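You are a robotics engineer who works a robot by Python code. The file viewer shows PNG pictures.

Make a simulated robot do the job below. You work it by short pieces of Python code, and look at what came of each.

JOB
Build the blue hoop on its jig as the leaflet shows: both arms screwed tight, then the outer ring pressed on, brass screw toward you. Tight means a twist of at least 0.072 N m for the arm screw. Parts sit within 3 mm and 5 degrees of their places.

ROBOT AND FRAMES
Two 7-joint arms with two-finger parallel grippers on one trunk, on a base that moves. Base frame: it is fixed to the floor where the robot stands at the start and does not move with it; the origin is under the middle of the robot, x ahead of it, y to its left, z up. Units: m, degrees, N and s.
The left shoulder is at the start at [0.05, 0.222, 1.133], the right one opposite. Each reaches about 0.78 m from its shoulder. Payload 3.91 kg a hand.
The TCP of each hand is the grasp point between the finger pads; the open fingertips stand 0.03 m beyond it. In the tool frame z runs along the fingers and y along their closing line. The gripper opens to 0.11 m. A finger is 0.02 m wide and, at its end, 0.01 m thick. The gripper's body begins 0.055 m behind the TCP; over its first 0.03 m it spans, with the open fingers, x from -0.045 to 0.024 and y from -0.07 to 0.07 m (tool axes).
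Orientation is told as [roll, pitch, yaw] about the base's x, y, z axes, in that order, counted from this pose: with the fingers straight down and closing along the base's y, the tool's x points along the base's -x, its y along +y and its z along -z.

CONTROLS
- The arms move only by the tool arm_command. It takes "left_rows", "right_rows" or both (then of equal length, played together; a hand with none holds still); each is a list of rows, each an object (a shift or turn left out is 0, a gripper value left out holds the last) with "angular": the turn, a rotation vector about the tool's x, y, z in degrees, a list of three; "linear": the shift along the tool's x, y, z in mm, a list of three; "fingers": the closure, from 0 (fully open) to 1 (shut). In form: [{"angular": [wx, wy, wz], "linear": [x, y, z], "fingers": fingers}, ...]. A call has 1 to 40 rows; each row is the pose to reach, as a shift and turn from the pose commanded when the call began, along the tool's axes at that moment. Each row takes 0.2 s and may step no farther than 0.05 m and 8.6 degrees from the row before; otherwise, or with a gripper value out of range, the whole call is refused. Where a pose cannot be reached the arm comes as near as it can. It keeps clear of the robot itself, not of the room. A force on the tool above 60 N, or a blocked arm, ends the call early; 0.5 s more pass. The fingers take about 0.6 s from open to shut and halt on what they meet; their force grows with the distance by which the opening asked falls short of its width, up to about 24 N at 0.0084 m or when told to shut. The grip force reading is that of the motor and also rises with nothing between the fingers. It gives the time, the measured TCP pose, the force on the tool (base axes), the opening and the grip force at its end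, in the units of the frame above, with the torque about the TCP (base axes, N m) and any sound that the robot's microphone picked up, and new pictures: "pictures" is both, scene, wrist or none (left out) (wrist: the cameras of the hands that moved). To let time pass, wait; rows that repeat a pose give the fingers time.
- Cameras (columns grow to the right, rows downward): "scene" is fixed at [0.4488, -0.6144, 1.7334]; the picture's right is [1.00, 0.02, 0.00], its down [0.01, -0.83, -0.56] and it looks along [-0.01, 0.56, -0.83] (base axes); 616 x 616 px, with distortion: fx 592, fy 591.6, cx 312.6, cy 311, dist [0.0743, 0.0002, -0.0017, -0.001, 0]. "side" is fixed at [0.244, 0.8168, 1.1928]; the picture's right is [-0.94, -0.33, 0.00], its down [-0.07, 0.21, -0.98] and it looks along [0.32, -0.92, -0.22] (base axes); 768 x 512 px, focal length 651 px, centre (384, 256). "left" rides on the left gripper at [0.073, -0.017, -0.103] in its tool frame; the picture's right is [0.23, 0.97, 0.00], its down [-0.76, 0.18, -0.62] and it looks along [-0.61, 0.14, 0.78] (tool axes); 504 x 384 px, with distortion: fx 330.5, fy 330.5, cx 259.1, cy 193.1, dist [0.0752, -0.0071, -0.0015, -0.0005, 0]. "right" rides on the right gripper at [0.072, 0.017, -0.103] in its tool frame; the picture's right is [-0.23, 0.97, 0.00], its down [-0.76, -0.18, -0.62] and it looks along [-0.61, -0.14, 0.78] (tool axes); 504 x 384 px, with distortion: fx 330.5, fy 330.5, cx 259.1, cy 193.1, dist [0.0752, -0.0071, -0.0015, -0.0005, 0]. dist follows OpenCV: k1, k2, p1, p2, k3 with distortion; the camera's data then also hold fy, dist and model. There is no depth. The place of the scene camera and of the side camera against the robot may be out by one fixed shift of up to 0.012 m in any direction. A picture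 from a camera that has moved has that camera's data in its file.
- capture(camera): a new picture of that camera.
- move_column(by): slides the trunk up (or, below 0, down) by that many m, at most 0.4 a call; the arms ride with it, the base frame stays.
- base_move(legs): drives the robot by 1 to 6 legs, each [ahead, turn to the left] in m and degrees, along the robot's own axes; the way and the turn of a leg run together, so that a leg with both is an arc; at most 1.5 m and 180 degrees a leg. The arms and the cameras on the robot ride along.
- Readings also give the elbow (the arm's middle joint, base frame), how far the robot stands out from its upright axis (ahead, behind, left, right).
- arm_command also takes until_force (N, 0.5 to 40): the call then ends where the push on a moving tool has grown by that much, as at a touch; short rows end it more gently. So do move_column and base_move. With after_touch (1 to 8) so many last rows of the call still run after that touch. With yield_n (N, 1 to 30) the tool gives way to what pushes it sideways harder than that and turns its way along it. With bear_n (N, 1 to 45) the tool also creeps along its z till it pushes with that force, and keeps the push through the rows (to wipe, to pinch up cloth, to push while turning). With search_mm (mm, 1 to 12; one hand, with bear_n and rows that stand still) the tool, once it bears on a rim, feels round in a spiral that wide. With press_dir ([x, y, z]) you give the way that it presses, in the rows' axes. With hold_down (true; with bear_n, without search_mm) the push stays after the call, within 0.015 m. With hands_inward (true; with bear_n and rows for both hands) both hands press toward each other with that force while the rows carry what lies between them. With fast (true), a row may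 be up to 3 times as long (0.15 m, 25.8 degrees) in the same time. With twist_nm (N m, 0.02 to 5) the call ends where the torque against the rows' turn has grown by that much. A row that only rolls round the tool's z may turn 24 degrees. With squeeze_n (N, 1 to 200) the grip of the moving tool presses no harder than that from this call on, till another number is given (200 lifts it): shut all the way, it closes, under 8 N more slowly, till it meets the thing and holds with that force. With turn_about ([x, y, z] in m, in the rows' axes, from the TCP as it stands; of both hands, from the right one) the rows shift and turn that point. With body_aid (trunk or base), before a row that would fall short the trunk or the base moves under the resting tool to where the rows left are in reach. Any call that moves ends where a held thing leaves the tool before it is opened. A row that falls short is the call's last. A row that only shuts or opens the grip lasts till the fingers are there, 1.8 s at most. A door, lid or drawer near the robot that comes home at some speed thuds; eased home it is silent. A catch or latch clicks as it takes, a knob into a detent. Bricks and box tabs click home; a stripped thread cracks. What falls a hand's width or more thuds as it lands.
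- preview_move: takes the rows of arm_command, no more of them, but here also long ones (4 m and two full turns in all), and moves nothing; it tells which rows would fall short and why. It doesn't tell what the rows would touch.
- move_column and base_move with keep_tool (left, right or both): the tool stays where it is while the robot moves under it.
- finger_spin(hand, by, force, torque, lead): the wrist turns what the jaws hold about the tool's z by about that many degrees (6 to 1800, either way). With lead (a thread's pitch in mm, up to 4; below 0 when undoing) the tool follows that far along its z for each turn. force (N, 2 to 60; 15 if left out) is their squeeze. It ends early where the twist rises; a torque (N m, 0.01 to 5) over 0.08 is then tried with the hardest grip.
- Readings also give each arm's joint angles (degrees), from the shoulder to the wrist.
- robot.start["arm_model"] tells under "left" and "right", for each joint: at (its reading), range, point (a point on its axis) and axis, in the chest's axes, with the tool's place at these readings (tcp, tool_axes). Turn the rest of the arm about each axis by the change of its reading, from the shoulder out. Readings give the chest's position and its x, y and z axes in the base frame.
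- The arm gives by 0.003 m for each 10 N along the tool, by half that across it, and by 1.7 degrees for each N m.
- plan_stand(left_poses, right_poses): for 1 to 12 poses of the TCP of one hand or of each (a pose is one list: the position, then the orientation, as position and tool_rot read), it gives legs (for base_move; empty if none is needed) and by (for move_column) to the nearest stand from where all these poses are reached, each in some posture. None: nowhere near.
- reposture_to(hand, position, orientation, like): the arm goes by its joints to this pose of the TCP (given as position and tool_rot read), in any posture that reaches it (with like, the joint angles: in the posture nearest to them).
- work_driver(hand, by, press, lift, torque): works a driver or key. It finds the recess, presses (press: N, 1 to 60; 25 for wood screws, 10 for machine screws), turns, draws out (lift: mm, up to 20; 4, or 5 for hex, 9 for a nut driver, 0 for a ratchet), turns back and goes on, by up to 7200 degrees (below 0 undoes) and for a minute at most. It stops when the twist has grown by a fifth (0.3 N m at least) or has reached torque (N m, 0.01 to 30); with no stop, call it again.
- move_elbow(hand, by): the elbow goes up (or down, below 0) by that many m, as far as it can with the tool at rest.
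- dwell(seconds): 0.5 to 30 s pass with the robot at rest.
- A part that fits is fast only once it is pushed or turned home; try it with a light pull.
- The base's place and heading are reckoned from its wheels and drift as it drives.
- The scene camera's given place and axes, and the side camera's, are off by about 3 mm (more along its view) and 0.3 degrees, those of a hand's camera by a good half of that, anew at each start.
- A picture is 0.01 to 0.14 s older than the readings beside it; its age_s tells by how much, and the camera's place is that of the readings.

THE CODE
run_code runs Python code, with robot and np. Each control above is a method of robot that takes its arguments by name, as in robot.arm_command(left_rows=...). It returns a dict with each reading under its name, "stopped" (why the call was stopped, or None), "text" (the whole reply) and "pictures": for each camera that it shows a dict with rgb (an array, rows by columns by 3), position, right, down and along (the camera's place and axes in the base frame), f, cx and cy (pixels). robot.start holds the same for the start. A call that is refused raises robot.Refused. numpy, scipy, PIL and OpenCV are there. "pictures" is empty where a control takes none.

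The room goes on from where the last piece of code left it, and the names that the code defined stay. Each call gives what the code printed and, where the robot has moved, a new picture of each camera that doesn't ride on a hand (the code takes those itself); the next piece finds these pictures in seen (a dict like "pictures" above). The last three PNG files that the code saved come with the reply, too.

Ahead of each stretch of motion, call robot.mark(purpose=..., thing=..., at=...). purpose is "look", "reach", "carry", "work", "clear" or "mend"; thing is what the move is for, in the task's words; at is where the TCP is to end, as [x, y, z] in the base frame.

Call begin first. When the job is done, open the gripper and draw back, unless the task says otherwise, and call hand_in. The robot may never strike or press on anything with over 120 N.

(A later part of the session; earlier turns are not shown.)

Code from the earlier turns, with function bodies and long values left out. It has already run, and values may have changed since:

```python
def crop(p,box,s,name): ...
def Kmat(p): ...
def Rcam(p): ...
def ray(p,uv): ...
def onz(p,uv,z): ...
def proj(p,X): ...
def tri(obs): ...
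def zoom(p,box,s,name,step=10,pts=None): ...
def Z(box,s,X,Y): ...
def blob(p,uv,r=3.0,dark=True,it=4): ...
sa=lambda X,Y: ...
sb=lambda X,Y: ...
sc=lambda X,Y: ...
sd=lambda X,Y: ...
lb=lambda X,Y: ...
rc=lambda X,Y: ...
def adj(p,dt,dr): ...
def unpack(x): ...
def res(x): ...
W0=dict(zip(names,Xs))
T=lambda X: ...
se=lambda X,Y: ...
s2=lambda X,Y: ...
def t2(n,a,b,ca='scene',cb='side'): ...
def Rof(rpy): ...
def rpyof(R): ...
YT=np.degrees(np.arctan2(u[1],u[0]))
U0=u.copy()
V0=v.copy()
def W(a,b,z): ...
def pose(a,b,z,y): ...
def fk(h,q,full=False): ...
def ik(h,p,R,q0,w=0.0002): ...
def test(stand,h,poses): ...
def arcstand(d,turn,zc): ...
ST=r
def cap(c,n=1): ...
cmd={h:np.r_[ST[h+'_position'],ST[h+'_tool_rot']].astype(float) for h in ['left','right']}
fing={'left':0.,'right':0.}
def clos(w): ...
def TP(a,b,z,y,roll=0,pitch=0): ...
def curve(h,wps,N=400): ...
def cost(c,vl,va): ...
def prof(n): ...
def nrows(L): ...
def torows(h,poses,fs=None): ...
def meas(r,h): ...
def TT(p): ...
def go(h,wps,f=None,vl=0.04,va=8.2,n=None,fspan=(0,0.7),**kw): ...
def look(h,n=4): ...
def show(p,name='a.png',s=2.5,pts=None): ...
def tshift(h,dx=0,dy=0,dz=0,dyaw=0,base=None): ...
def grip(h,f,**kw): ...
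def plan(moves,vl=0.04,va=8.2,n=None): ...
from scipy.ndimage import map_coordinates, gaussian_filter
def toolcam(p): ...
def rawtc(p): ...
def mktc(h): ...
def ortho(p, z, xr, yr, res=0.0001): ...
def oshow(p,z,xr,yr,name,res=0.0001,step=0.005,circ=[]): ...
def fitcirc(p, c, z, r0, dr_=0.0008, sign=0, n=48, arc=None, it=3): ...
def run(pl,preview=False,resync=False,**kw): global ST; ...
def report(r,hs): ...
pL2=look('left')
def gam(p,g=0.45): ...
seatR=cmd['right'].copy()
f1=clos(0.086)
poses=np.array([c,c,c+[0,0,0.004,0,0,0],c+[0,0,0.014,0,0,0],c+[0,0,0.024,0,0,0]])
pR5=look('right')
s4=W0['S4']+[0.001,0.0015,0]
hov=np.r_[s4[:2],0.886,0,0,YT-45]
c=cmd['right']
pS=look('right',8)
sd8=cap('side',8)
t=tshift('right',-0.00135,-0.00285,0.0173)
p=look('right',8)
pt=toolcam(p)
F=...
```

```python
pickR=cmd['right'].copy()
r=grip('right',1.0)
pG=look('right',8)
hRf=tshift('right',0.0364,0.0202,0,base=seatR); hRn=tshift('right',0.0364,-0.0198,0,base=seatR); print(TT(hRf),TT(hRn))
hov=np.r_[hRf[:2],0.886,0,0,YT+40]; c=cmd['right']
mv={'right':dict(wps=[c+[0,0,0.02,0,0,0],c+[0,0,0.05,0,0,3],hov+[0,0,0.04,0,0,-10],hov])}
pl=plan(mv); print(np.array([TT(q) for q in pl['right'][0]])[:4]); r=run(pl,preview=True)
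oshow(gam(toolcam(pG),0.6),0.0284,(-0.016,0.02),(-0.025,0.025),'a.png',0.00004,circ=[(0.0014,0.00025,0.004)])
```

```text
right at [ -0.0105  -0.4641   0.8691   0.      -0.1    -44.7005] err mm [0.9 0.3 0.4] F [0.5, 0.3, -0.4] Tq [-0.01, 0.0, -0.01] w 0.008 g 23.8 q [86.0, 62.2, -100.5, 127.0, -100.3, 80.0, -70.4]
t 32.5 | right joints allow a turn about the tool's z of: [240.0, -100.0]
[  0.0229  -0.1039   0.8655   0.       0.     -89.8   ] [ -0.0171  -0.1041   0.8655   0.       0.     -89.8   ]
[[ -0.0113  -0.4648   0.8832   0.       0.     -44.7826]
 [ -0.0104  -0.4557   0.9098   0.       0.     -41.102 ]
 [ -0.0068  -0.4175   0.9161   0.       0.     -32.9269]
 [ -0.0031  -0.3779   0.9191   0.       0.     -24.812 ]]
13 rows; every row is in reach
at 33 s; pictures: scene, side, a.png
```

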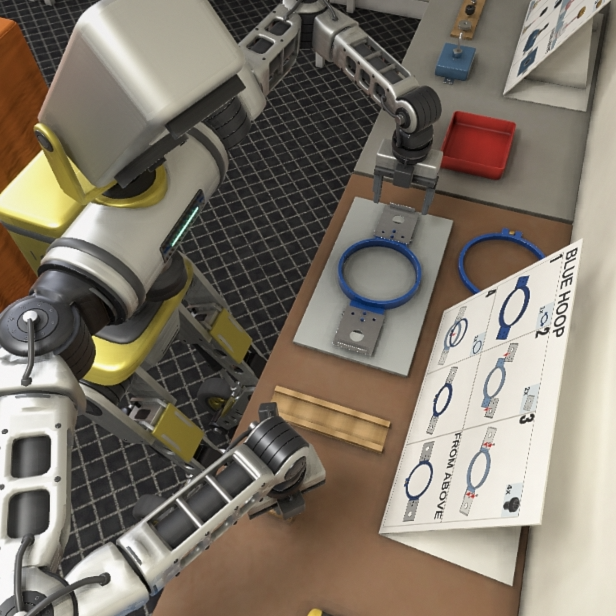

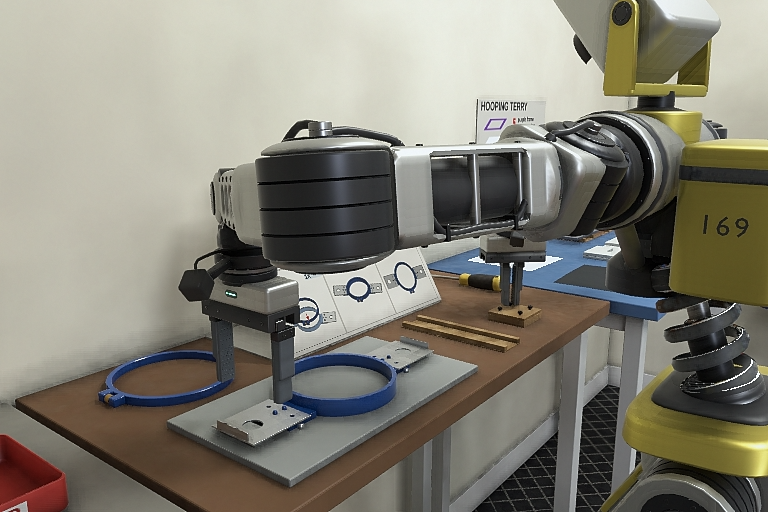

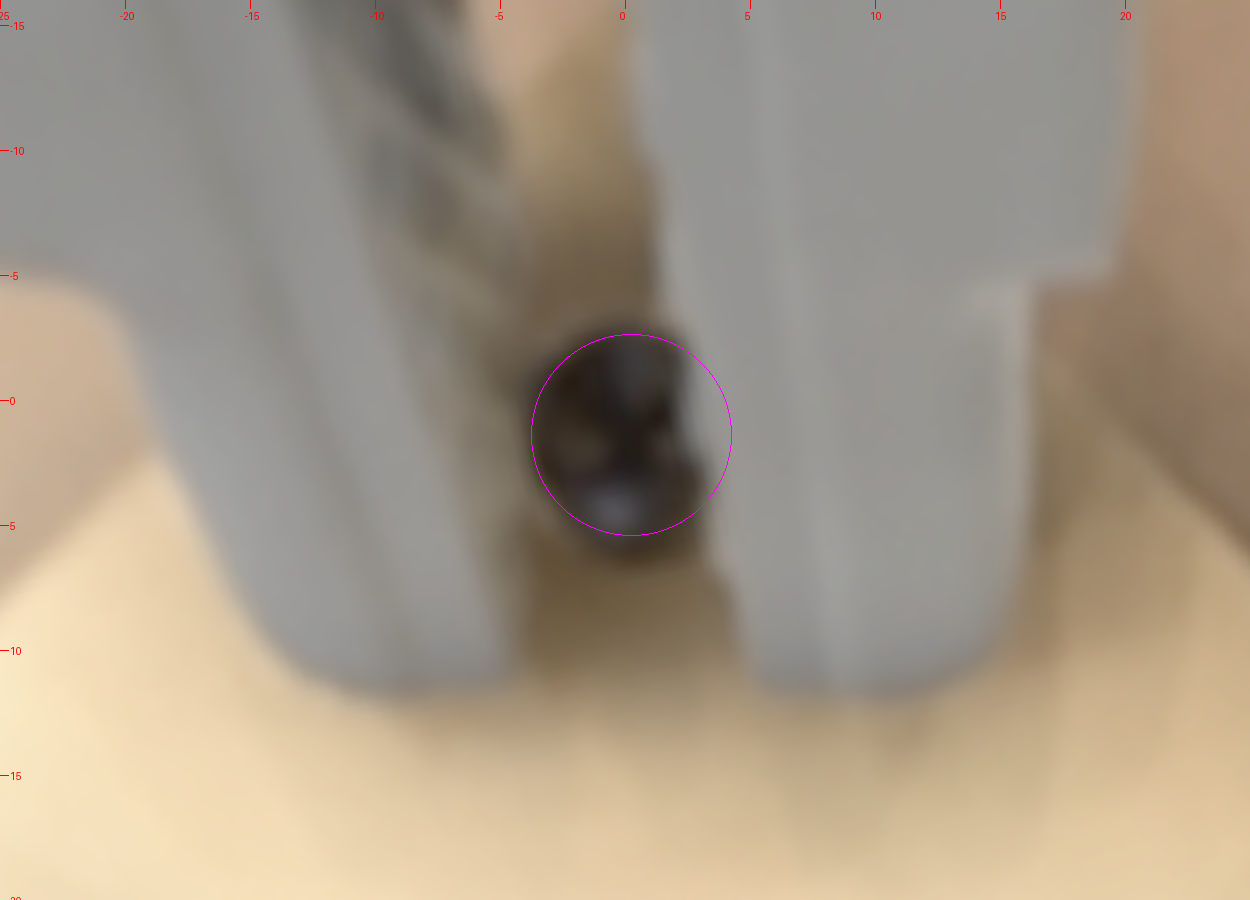

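```python
def liftplan(h,lifts,wps,f=None,f0=None,fspan=(0,0.7),**kw):
    c=cmd[h].copy(); pre=np.array([c+[0,0,z,0,0,0] for z in lifts]); cmd[h]=pre[-1].copy(); fo=fing[h]
    if f0 is not None: fing[h]=f0
    try: poses,fs=plan({h:dict(wps=wps,f=f,fspan=fspan)},**kw)[h]
    finally: cmd[h]=c; fing[h]=fo
    if f0 is not None: fs=np.r_[[f0]*len(pre),fs if fs is not None else [f0]*len(poses)]
    elif fs is not None: fs=np.r_[[fo]*len(pre),fs]
    return {h:(np.vstack([pre,poses]),fs)}
robot.mark(purpose="carry",thing="first arm screw to the right arm's far hole",at=[float(hRf[0]),float(hRf[1]),0.875])
r=run(liftplan('right',[0.003,0.010],[c+[0,0,0.05,0,0,3],hov+[0,0,0.04,0,0,-10],hov]))
pH=look('right',12); show(pH,'b.png',s=3)
sd8=cap('side',8); zoom(sd8,(350,310,440,380),14,'c.png',5)
oshow(gam(toolcam(pH),0.7),0.0465,(-0.025,0.035),(-0.045,0.045),'a.png',0.00006,circ=[(0.0014,0.00025,0.003)])
```

```text
right at [ 0.0225 -0.1029  0.8861  0.      0.1    40.0995] err mm [0.  1.1 0.1] F [-0.3, -0.1, 0.9] Tq [0.02, 0.0, 0.01] w 0.008 g 24.1 q [86.6, -10.3, -96.6, 78.0, -92.1, 83.6, -132.6]
t 36.0 | right joints allow a turn about the tool's z of: [300.0, -40.0]
at 36 s; pictures: scene, side, b.png, c.png, a.png
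```

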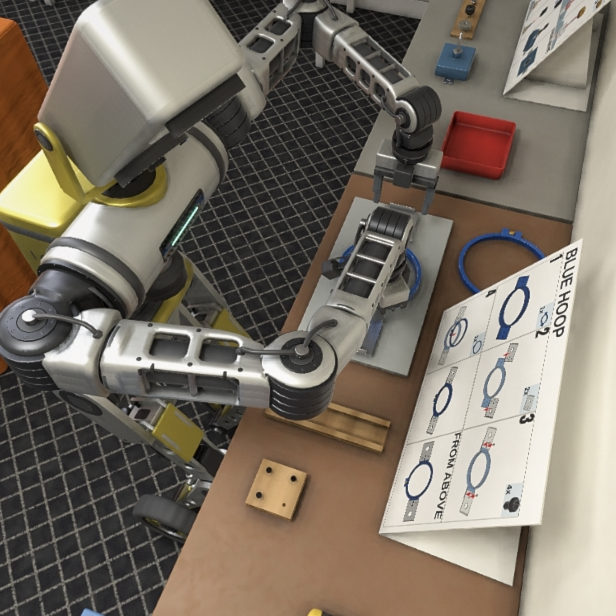

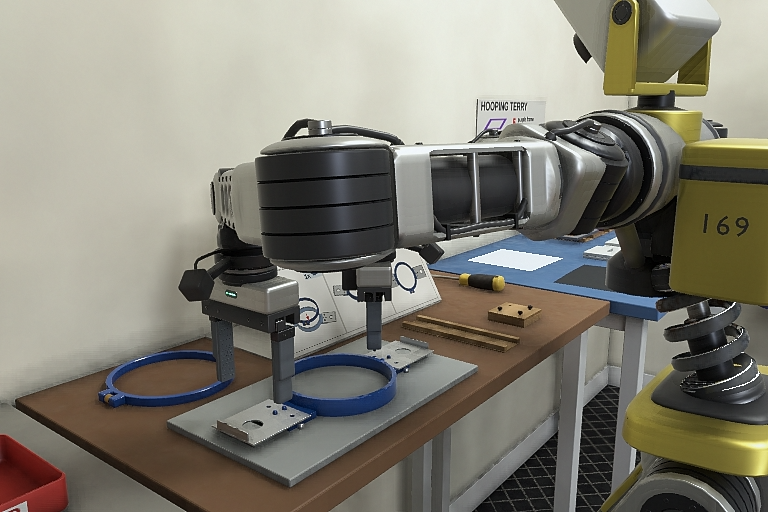

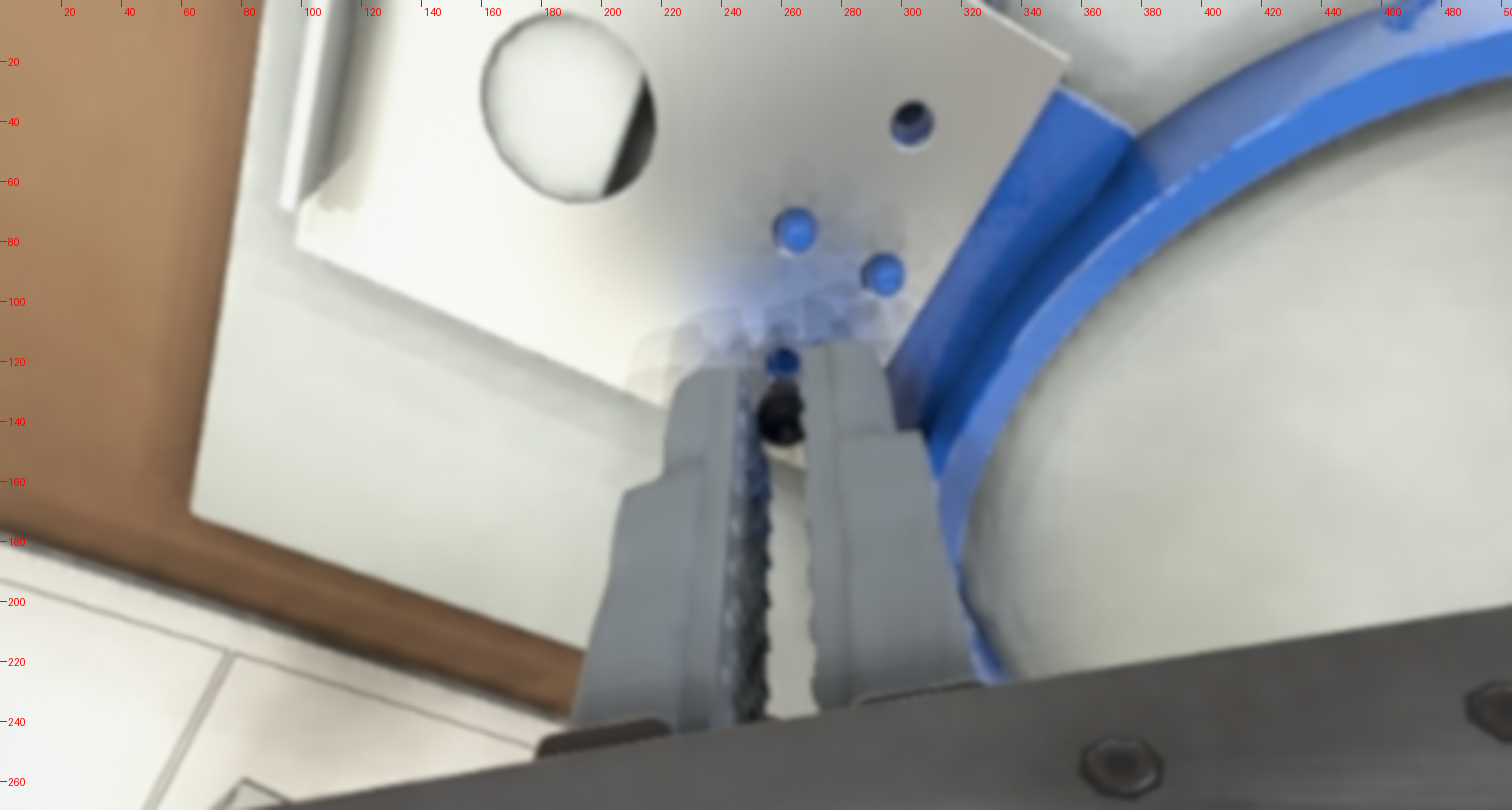

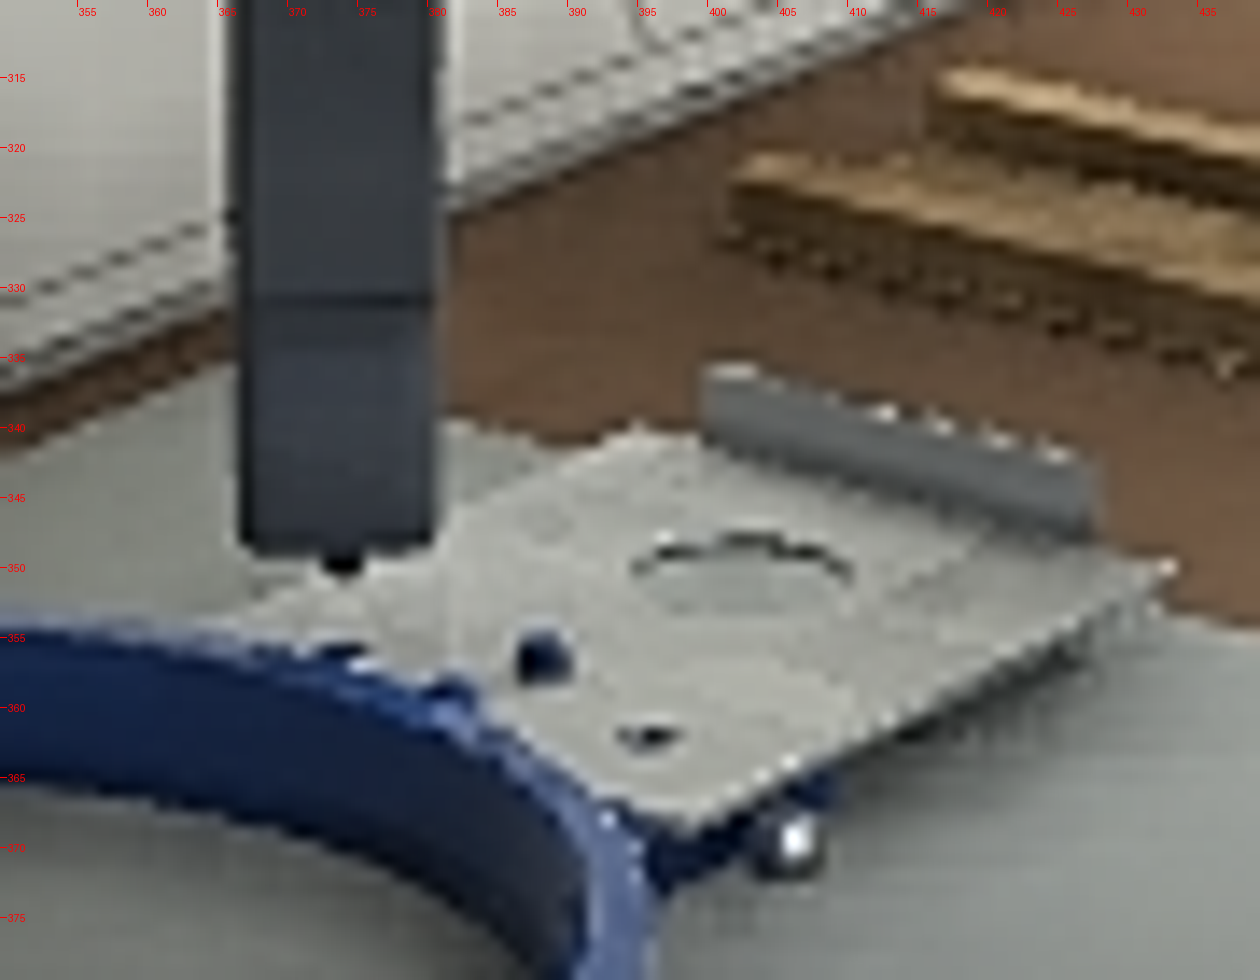

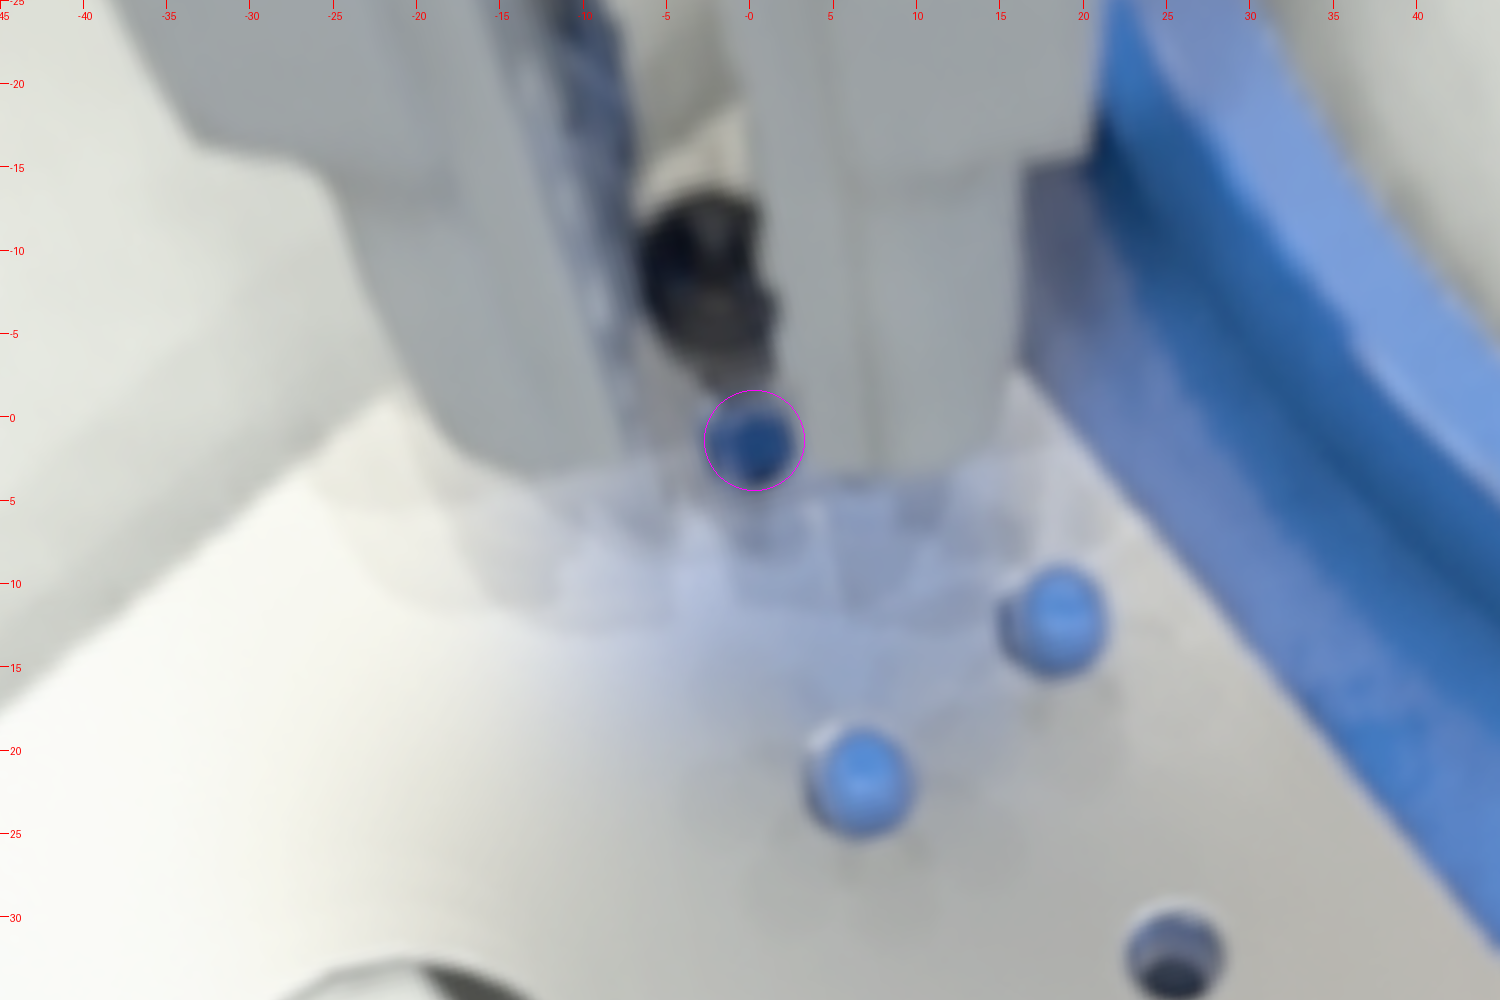

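```python
pt=toolcam(pH); z=0.0465
F=np.array([fitcirc(pt,c_,z,r_,0.001,sign=s_) for c_,r_,s_ in [((0.0017,0),0.003,1),((0.0324,0.0255),0.003,1),((0.044,-0.0193),0.012,0)]])*1000; print(F,np.linalg.norm(F[0,:2]-F[1,:2]))
t=tshift('right',0,0,0.0155)
r=go('right',[t],vl=0.003,until_force=2.5)
p=look('right',8)
oshow(gam(toolcam(p),0.7),cmd['right'][2]-0.8395,(-0.02,0.04),(-0.04,0.04),'a.png',0.00006,circ=[(0.0014,0.00025,0.003)])
sd8=cap('side',8); zoom(sd8,(350,325,420,375),16,'c.png',5)
```

```text
[[  1.6897  -0.0686   2.6833   0.0994]
 [ 32.4241  25.5299   2.835    0.0513]
 [ 44.3909 -20.5077  11.915    0.1027]] 39.99853966665422
right at [ 0.0231 -0.1031  0.8727  0.      0.1    39.9995] err mm [ 0.5  0.7 -0. ] F [-0.6, -0.7, 0.8] Tq [0.0, 0.0, 0.0] w 0.008 g 23.8 q [85.3, -10.5, -97.7, 77.4, -93.0, 82.4, -132.6]
t 38.0 | right joints allow a turn about the tool's z of: [320.0, -30.0] / stopped in row 7 (right hand): the force on the tool changed by as much as was asked; the commanded pose now lies on the row's line, as far along as the tool got
at 38 s; pictures: scene, side, a.png, c.png
```

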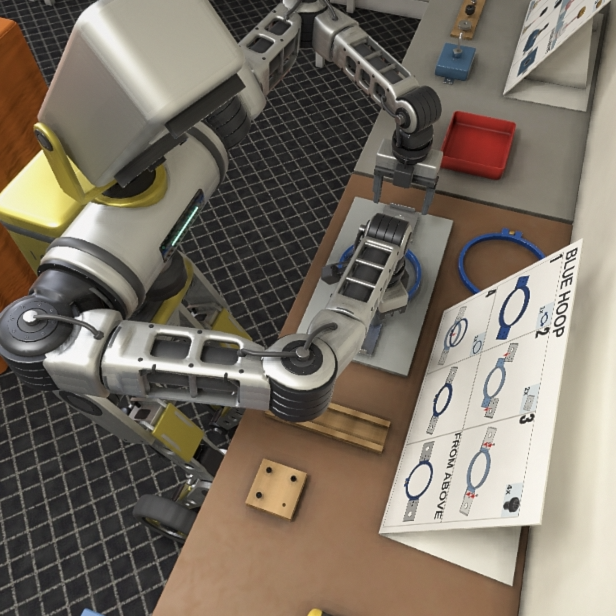

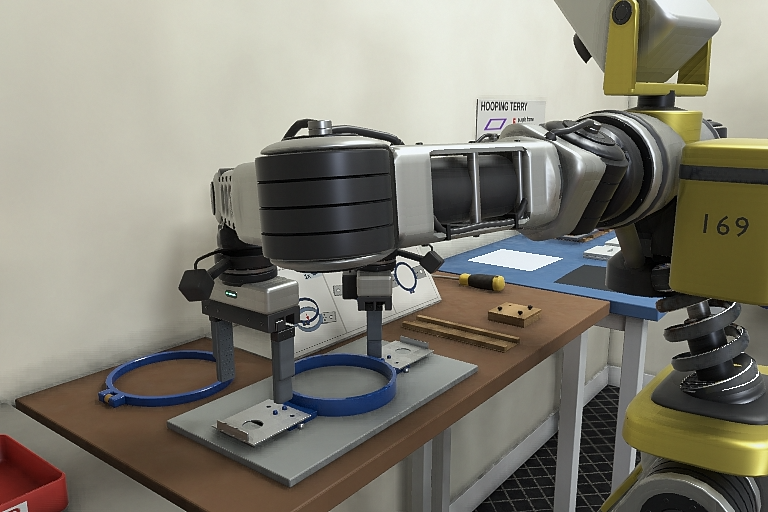

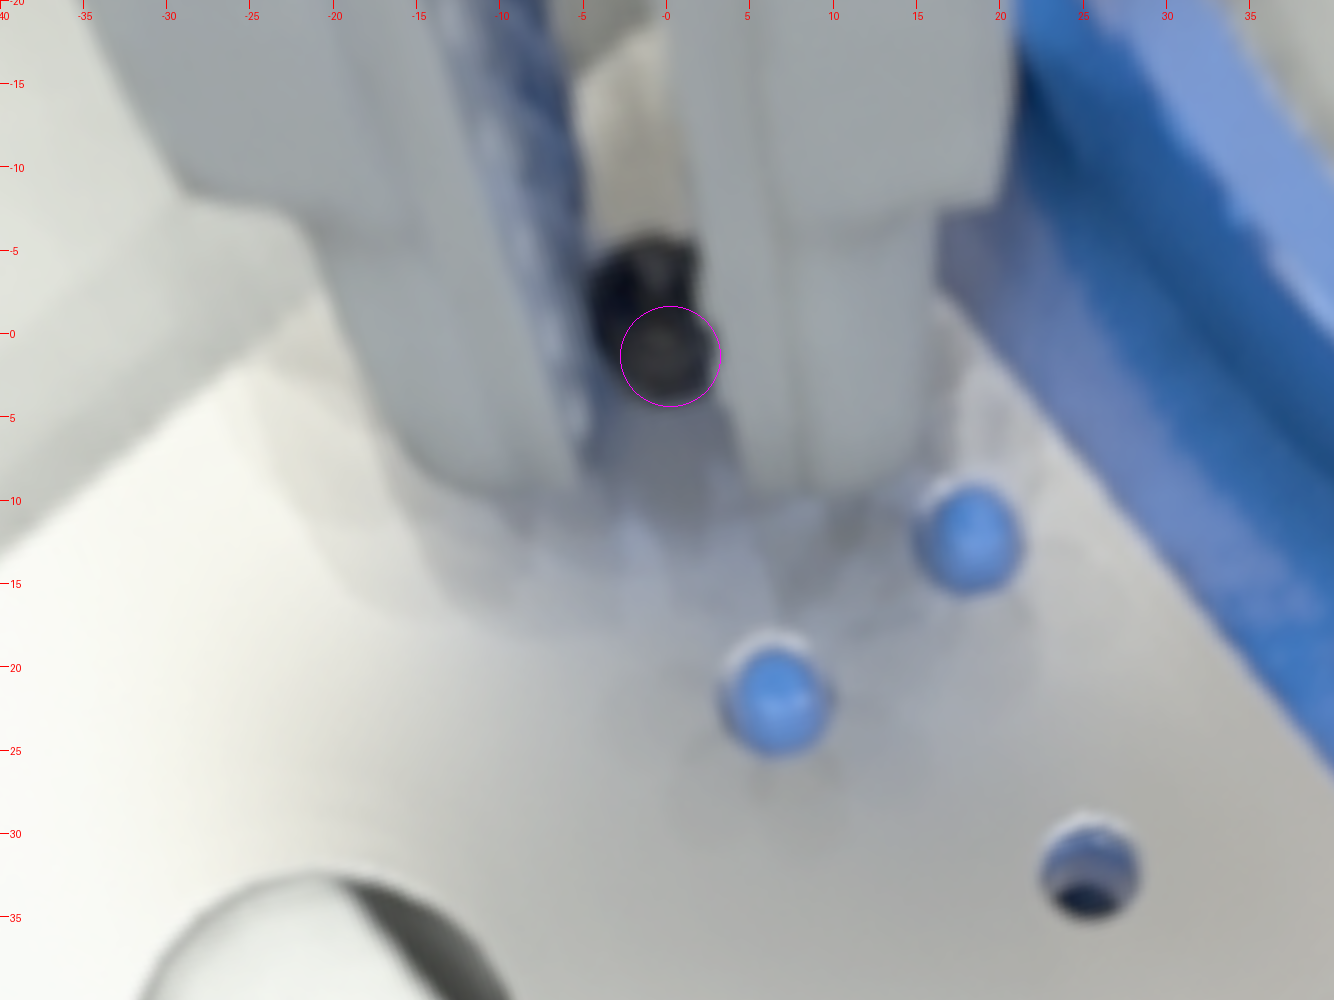

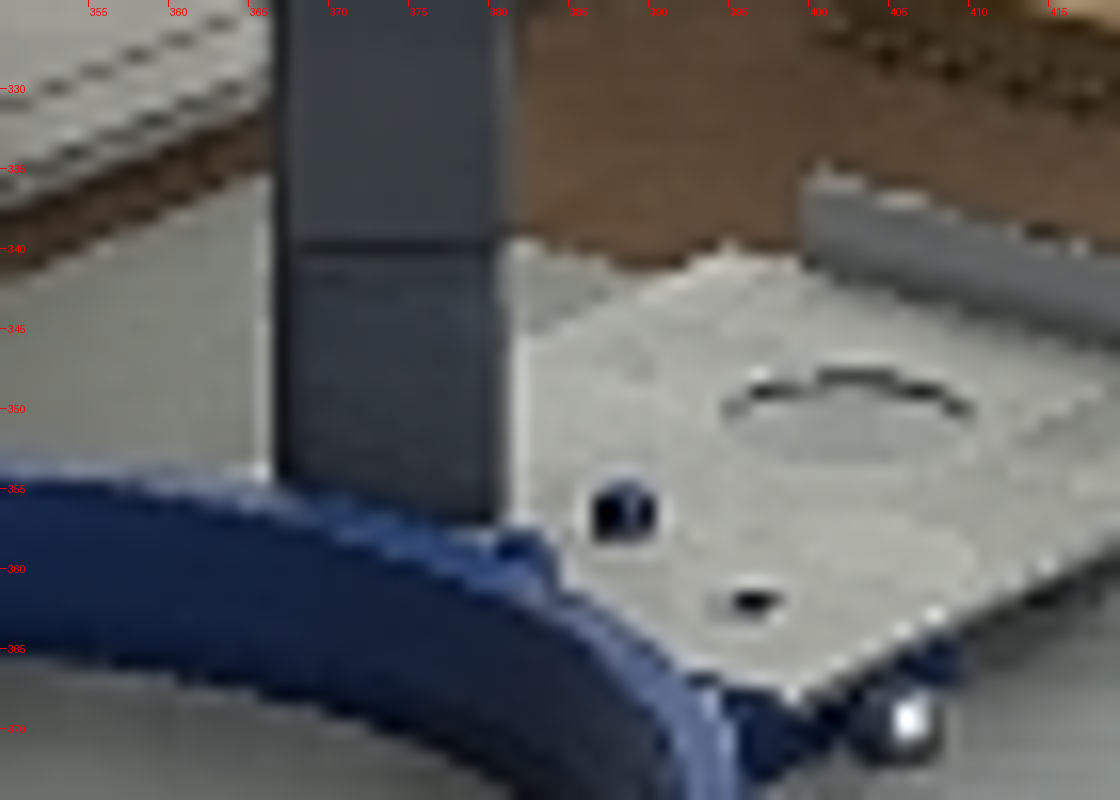

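```python
def roll(h,deg,step=23.9,hold=0,f=None,**kw):
    global ST
    n=int(np.ceil(abs(deg)/step)); rows=[{'angular':[0,0,float(deg*(i+1)/n)]} for i in range(n)]
    rows+= [dict(rows[-1]) for _ in range(hold)]
    if f is not None:
        for q in rows: q['fingers']=f
        fing[h]=f
    y0=cmd[h][5]
    r=robot.arm_command(**{h+'_rows':rows},**kw); ST=r
    ym=r[h+'_tool_rot'][2]; 
    if r['stopped']:
        d=((y0-ym)*np.sign(deg)+5)%360-5; cmd[h][5]=y0-np.sign(deg)*d
    else: cmd[h][5]=y0-deg
    if 'bear_n' in kw: cmd[h][2]=r[h+'_position'][2]-0.0003*max(r[h+'_force'][2],0)
    report(r,[h]); return r
robot.mark(purpose="work",thing="turn the first arm screw in",at=[float(cmd['right'][0]),float(cmd['right'][1]),0.870])
r=roll('right',239,bear_n=3,twist_nm=0.06)
p=look('right',8)
oshow(gam(toolcam(p),0.7),cmd['right'][2]-0.8395,(-0.04,0.04),(-0.04,0.04),'a.png',0.00007,circ=[(0.0014,0.00025,0.003)])
```

```text
right at [   0.0217   -0.1023    0.8722    0.       -0.5    -198.7005] err mm [-0.6  1.9  1. ] F [-2.9, 1.3, 3.3] Tq [-0.01, 0.06, 0.02] w 0.008 g 23.6 q [81.3, -9.9, -93.5, 77.4, -97.6, 86.1, 105.5]
t 40.9 | right joints allow a turn about the tool's z of: [70.0, -270.0]
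at 41 s; pictures: scene, side, a.png
```

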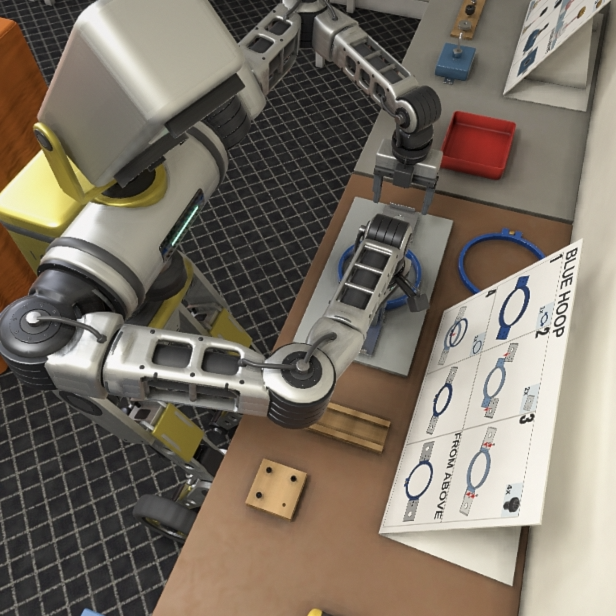

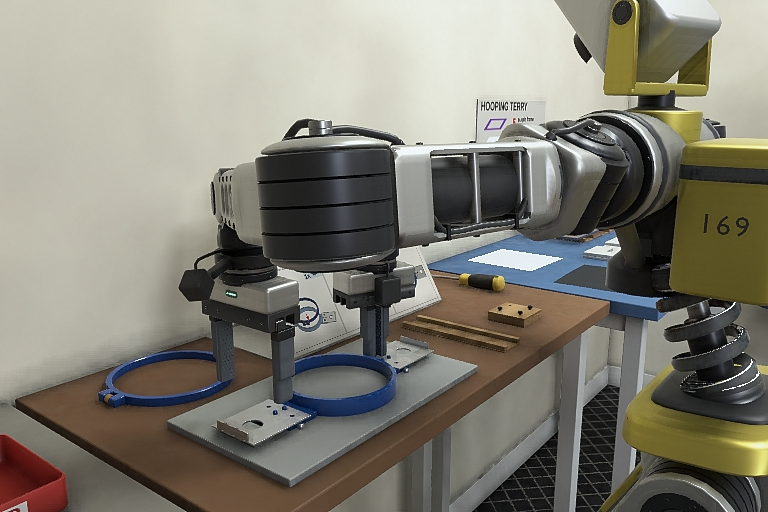

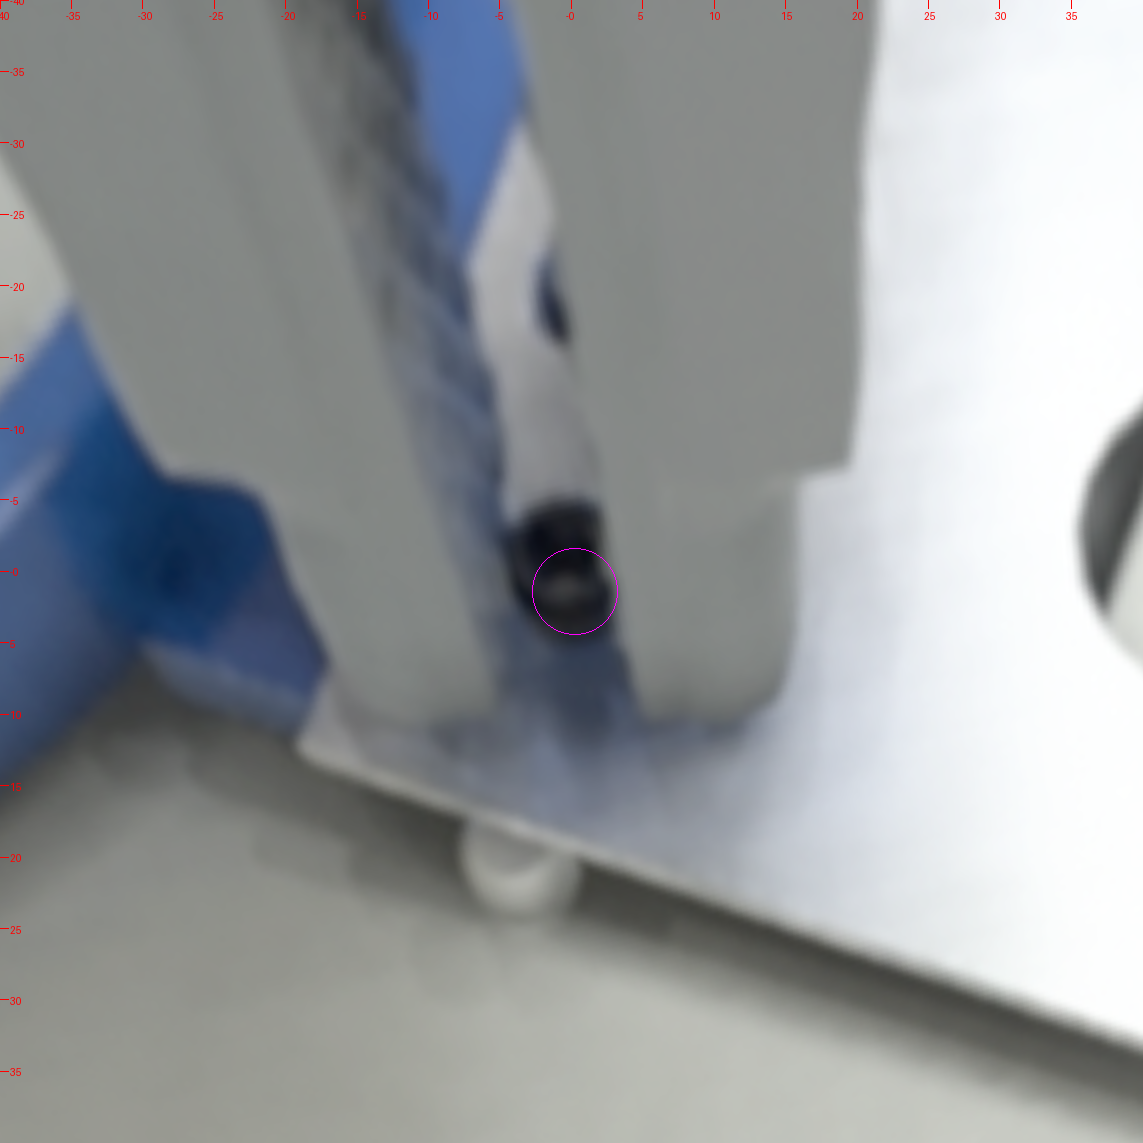

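```python
def rewind(h,yaw_t,z,dxy=(0,0),wopen=0.0125,lift=0.0052,zbase=None):
    # open, rise over the pins, roll back, come down to height z
    global ST
    c=cmd[h].copy(); Ra=Rof(c[3:]); f=clos(wopen); deg=c[5]-(YT+yaw_t)
    ztop=max((z if zbase is None else zbase)+lift,z)
    up=[float(x) for x in Ra.T@np.array([dxy[0],dxy[1],ztop-c[2]])*1000]; dn=[float(x) for x in Ra.T@np.array([dxy[0],dxy[1],z-c[2]])*1000]
    n=int(np.ceil(abs(deg)/23.9))
    rows=[{'fingers':f},{'linear':up}]+[{'linear':up,'angular':[0,0,float(deg*(i+1)/n)]} for i in range(n)]+[{'linear':dn,'angular':[0,0,float(deg)]}]
    r=robot.arm_command(**{h+'_rows':rows}); ST=r; fing[h]=f
    cmd[h]=np.r_[c[0]+dxy[0],c[1]+dxy[1],z,c[3],c[4],YT+yaw_t]; report(r,[h]); return r
ZPL=0.8395
r=rewind('right',62,0.8731,zbase=ZPL+0.030)
p=look('right',8); pt=toolcam(p); z=cmd['right'][2]-ZPL
oshow(gam(pt,0.7),z,(-0.02,0.055),(-0.045,0.045),'a.png',0.00007,circ=[(0.0014,0.00025,0.003)])
```

```text
right at [ 0.0223 -0.1026  0.8725  0.      0.2    62.4995] err mm [-0.1  1.4 -0.6] F [-0.4, -1.4, 0.0] Tq [0.01, 0.0, -0.03] w 0.0129 g 0.1 q [86.2, -10.5, -98.8, 77.5, -91.9, 81.4, -155.0]
t 44.2 | right joints allow a turn about the tool's z of: [330.0, -10.0]
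at 44 s; pictures: scene, side, a.png
```

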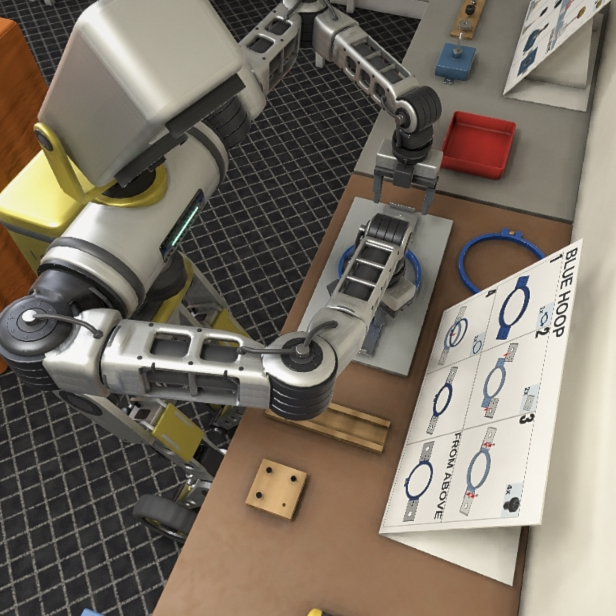

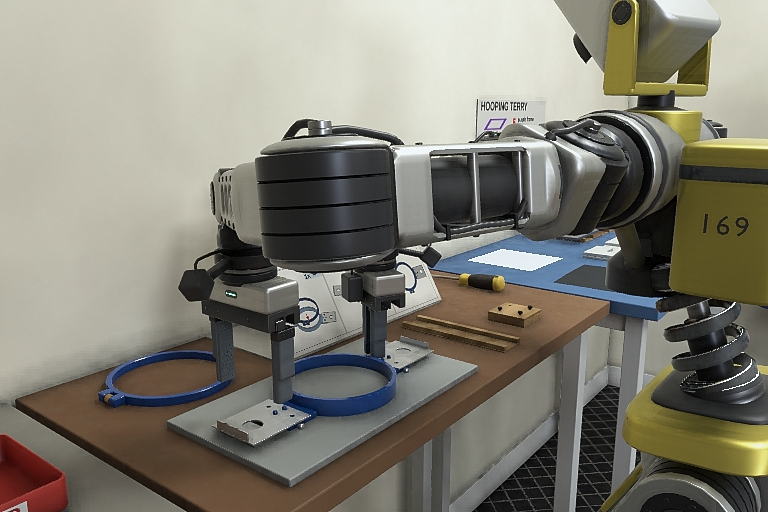

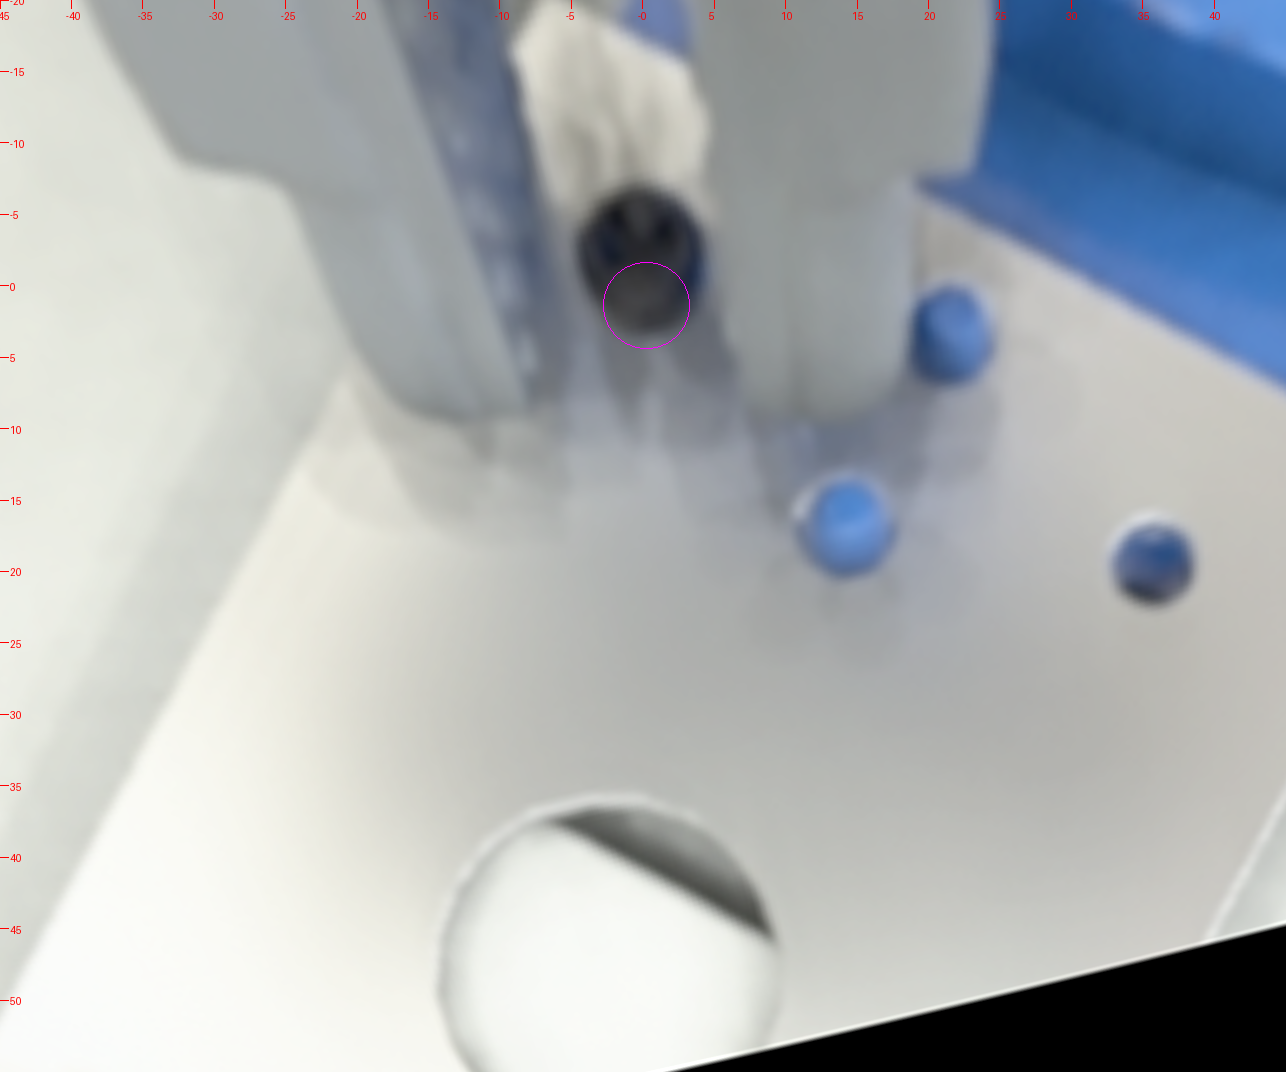

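```python
def lefttab(p):
    pt=toolcam(p); z=0.0717
    return np.array([fitcirc(pt,onz(pt,uv,z),z,r_,0.001) for uv,r_ in [((213.5,151.7),.003),((276,164),.003),((261,91.5),.012)]])*1000
pL3=look('left',4); print(lefttab(pL2)); print(lefttab(pL3))
zoom({'rgb':np.hstack([pL2['rgb'][:240,120:380],pL3['rgb'][:240,120:380]])},(0,0,520,240),3,'b.png',1000)
def platefit(p,side,which,z,guess=(0.001,0.0),verbose=True):
    # side: -1 right tab, +1 left tab; which: +1 far hole, -1 near hole is under the tool
    pt=toolcam(p); Rt=Rof(p['meas'][3:]); uu=(Rt.T@U0)[:2]; vv=(Rt.T@V0)[:2]; g=np.array(guess)
    model=[(-which*0.040,0,0.003,1),(-which*0.020,side*0.0428,0.012,0)]
    F=[fitcirc(pt,g+a*uu+b*vv,z,r_,0.0012,sign=s_) for a,b,r_,s_ in model]
    hole=F[0][:2]+which*0.040*uu
    if verbose: print('other hole',F[0]*1000,'big',F[1]*1000,'dist',np.linalg.norm(F[0][:2]-F[1][:2])*1000,'-> hole',hole*1000,(F[1][:2]-model[1][0]*uu-model[1][1]*vv)*1000)
    return hole
def headfit(p,z,guess):
    pt=toolcam(p); im,xs,ys=ortho(pt,z,(guess[0]-0.008,guess[0]+0.008),(guess[1]-0.008,guess[1]+0.008),0.0001)
    g=im.astype(float).mean(2); prof_=g[:,70:90].mean(1)
    lo=np.percentile(prof_[50:110],40); out=[]
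    for sgn in(-1,1):
        idx=np.arange(80,80+sgn*75,sgn); d=np.gradient(gaussian_filter(prof_[idx],2)); d[:28]=0; out.append(xs[idx[d.argmax()]])
    return np.array(out)
pq=p; h_=platefit(pq,-1,1,0.0336); print(headfit(pq,0.0336,(-0.002,0))*1000)
platefit(pH,-1,1,0.0465);
```

```text
[[-39.0647 -20.3857   2.9718   0.0932]
 [-38.8922  19.5789   2.9567   0.0477]
 [  4.1159  -0.5687  11.9676   0.0969]]
[[-39.4711 -20.4872   3.0173   0.0469]
 [-39.1831  19.573    2.9615   0.0488]
 [  3.8849  -0.7372  11.9495   0.0582]]
other hole [19.527  35.735   2.8441  0.0544] big [48.7326 -2.3082 12.2021  0.2838] dist 47.9609577938701 -> hole [1.0569 0.2548] [ 1.5339 -0.2852]
[-7.1  3.4]
other hole [32.4286 25.5342  2.8322  0.0581] big [ 44.387  -20.511   11.9186   0.0688] dist 47.57276945302755 -> hole [ 1.8315 -0.2304] [ 1.5204 -0.6544]
at 44 s; pictures: b.png
```

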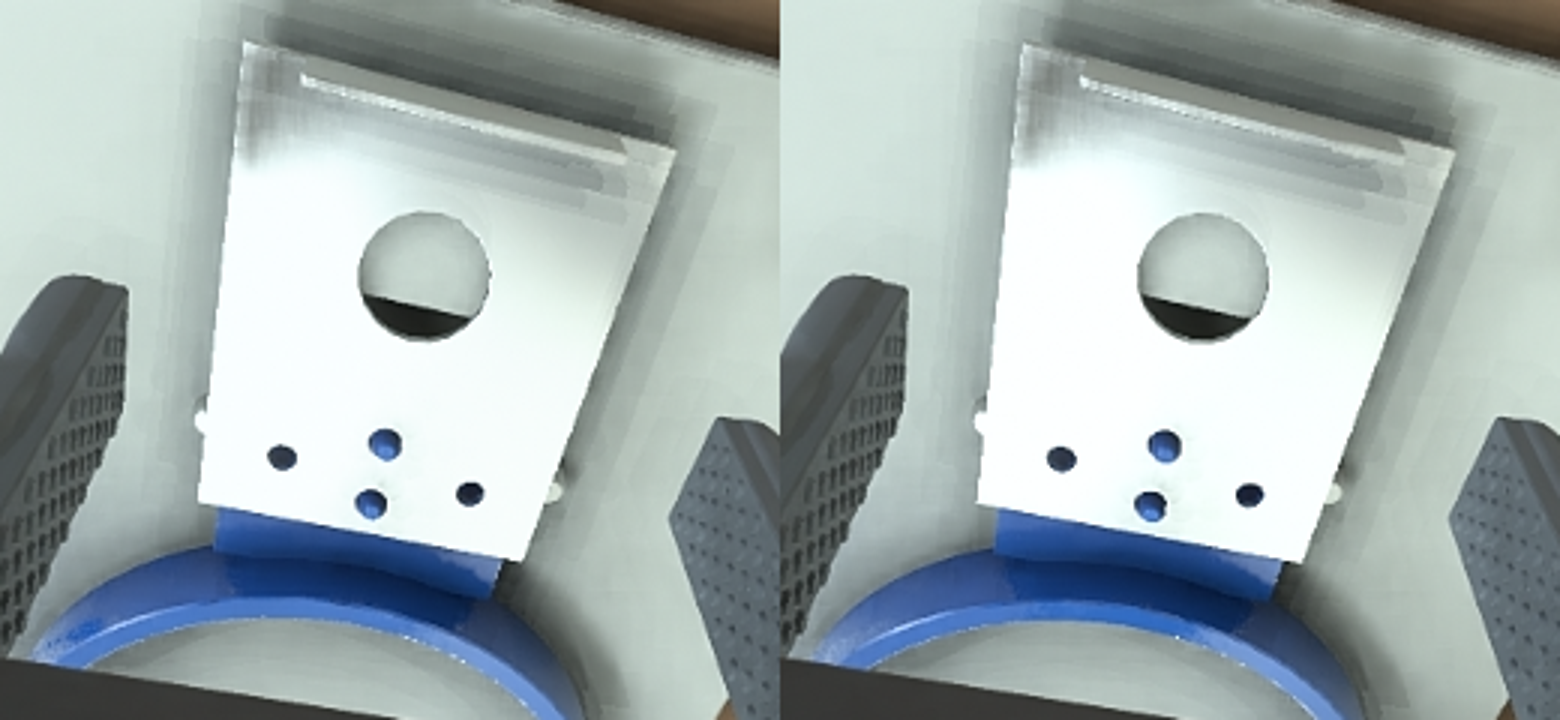

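```python
def stroke(h,deg,wask=0.0045,pitch=0.0007,twist=0.045,step=23.9,close=True):
    global ST
    n=int(np.ceil(abs(deg)/step)); f=clos(wask); y0=cmd[h][5]; z0=cmd[h][2]
    rows=([{'fingers':f}] if close else [])+[{'angular':[0,0,float(deg*(i+1)/n)],'linear':[0,0,float(1000*pitch*deg/360*(i+1)/n)]} for i in range(n)]
    r=robot.arm_command(**{h+'_rows':rows},twist_nm=twist); ST=r; fing[h]=f
    d=deg
    if r['stopped']: d=(y0+YB[h]-r[h+'_tool_rot'][2]+5)%360-5
    cmd[h][5]=y0-d; cmd[h][2]=z0-pitch*d/360
    report(r,[h]); print('turned',round(d,1)); return r,d
YB={'right':0.3,'left':-0.2}
try:
    r,d=stroke('right',304)
except robot.Refused as e: print('refused',e)
```

```text
right at [   0.0222   -0.1025    0.8722    0.        0.2    -241.9005] err mm [-0.2  1.6 -0.3] F [0.6, 0.1, 0.6] Tq [0.01, 0.04, 0.0] w 0.0082 g 10.3 q [80.6, -10.0, -92.7, 77.6, -98.9, 87.1, 148.9]
t 47.9 | right joints allow a turn about the tool's z of: [20.0, -320.0]
turned 304
at 48 s; pictures: scene, side
```

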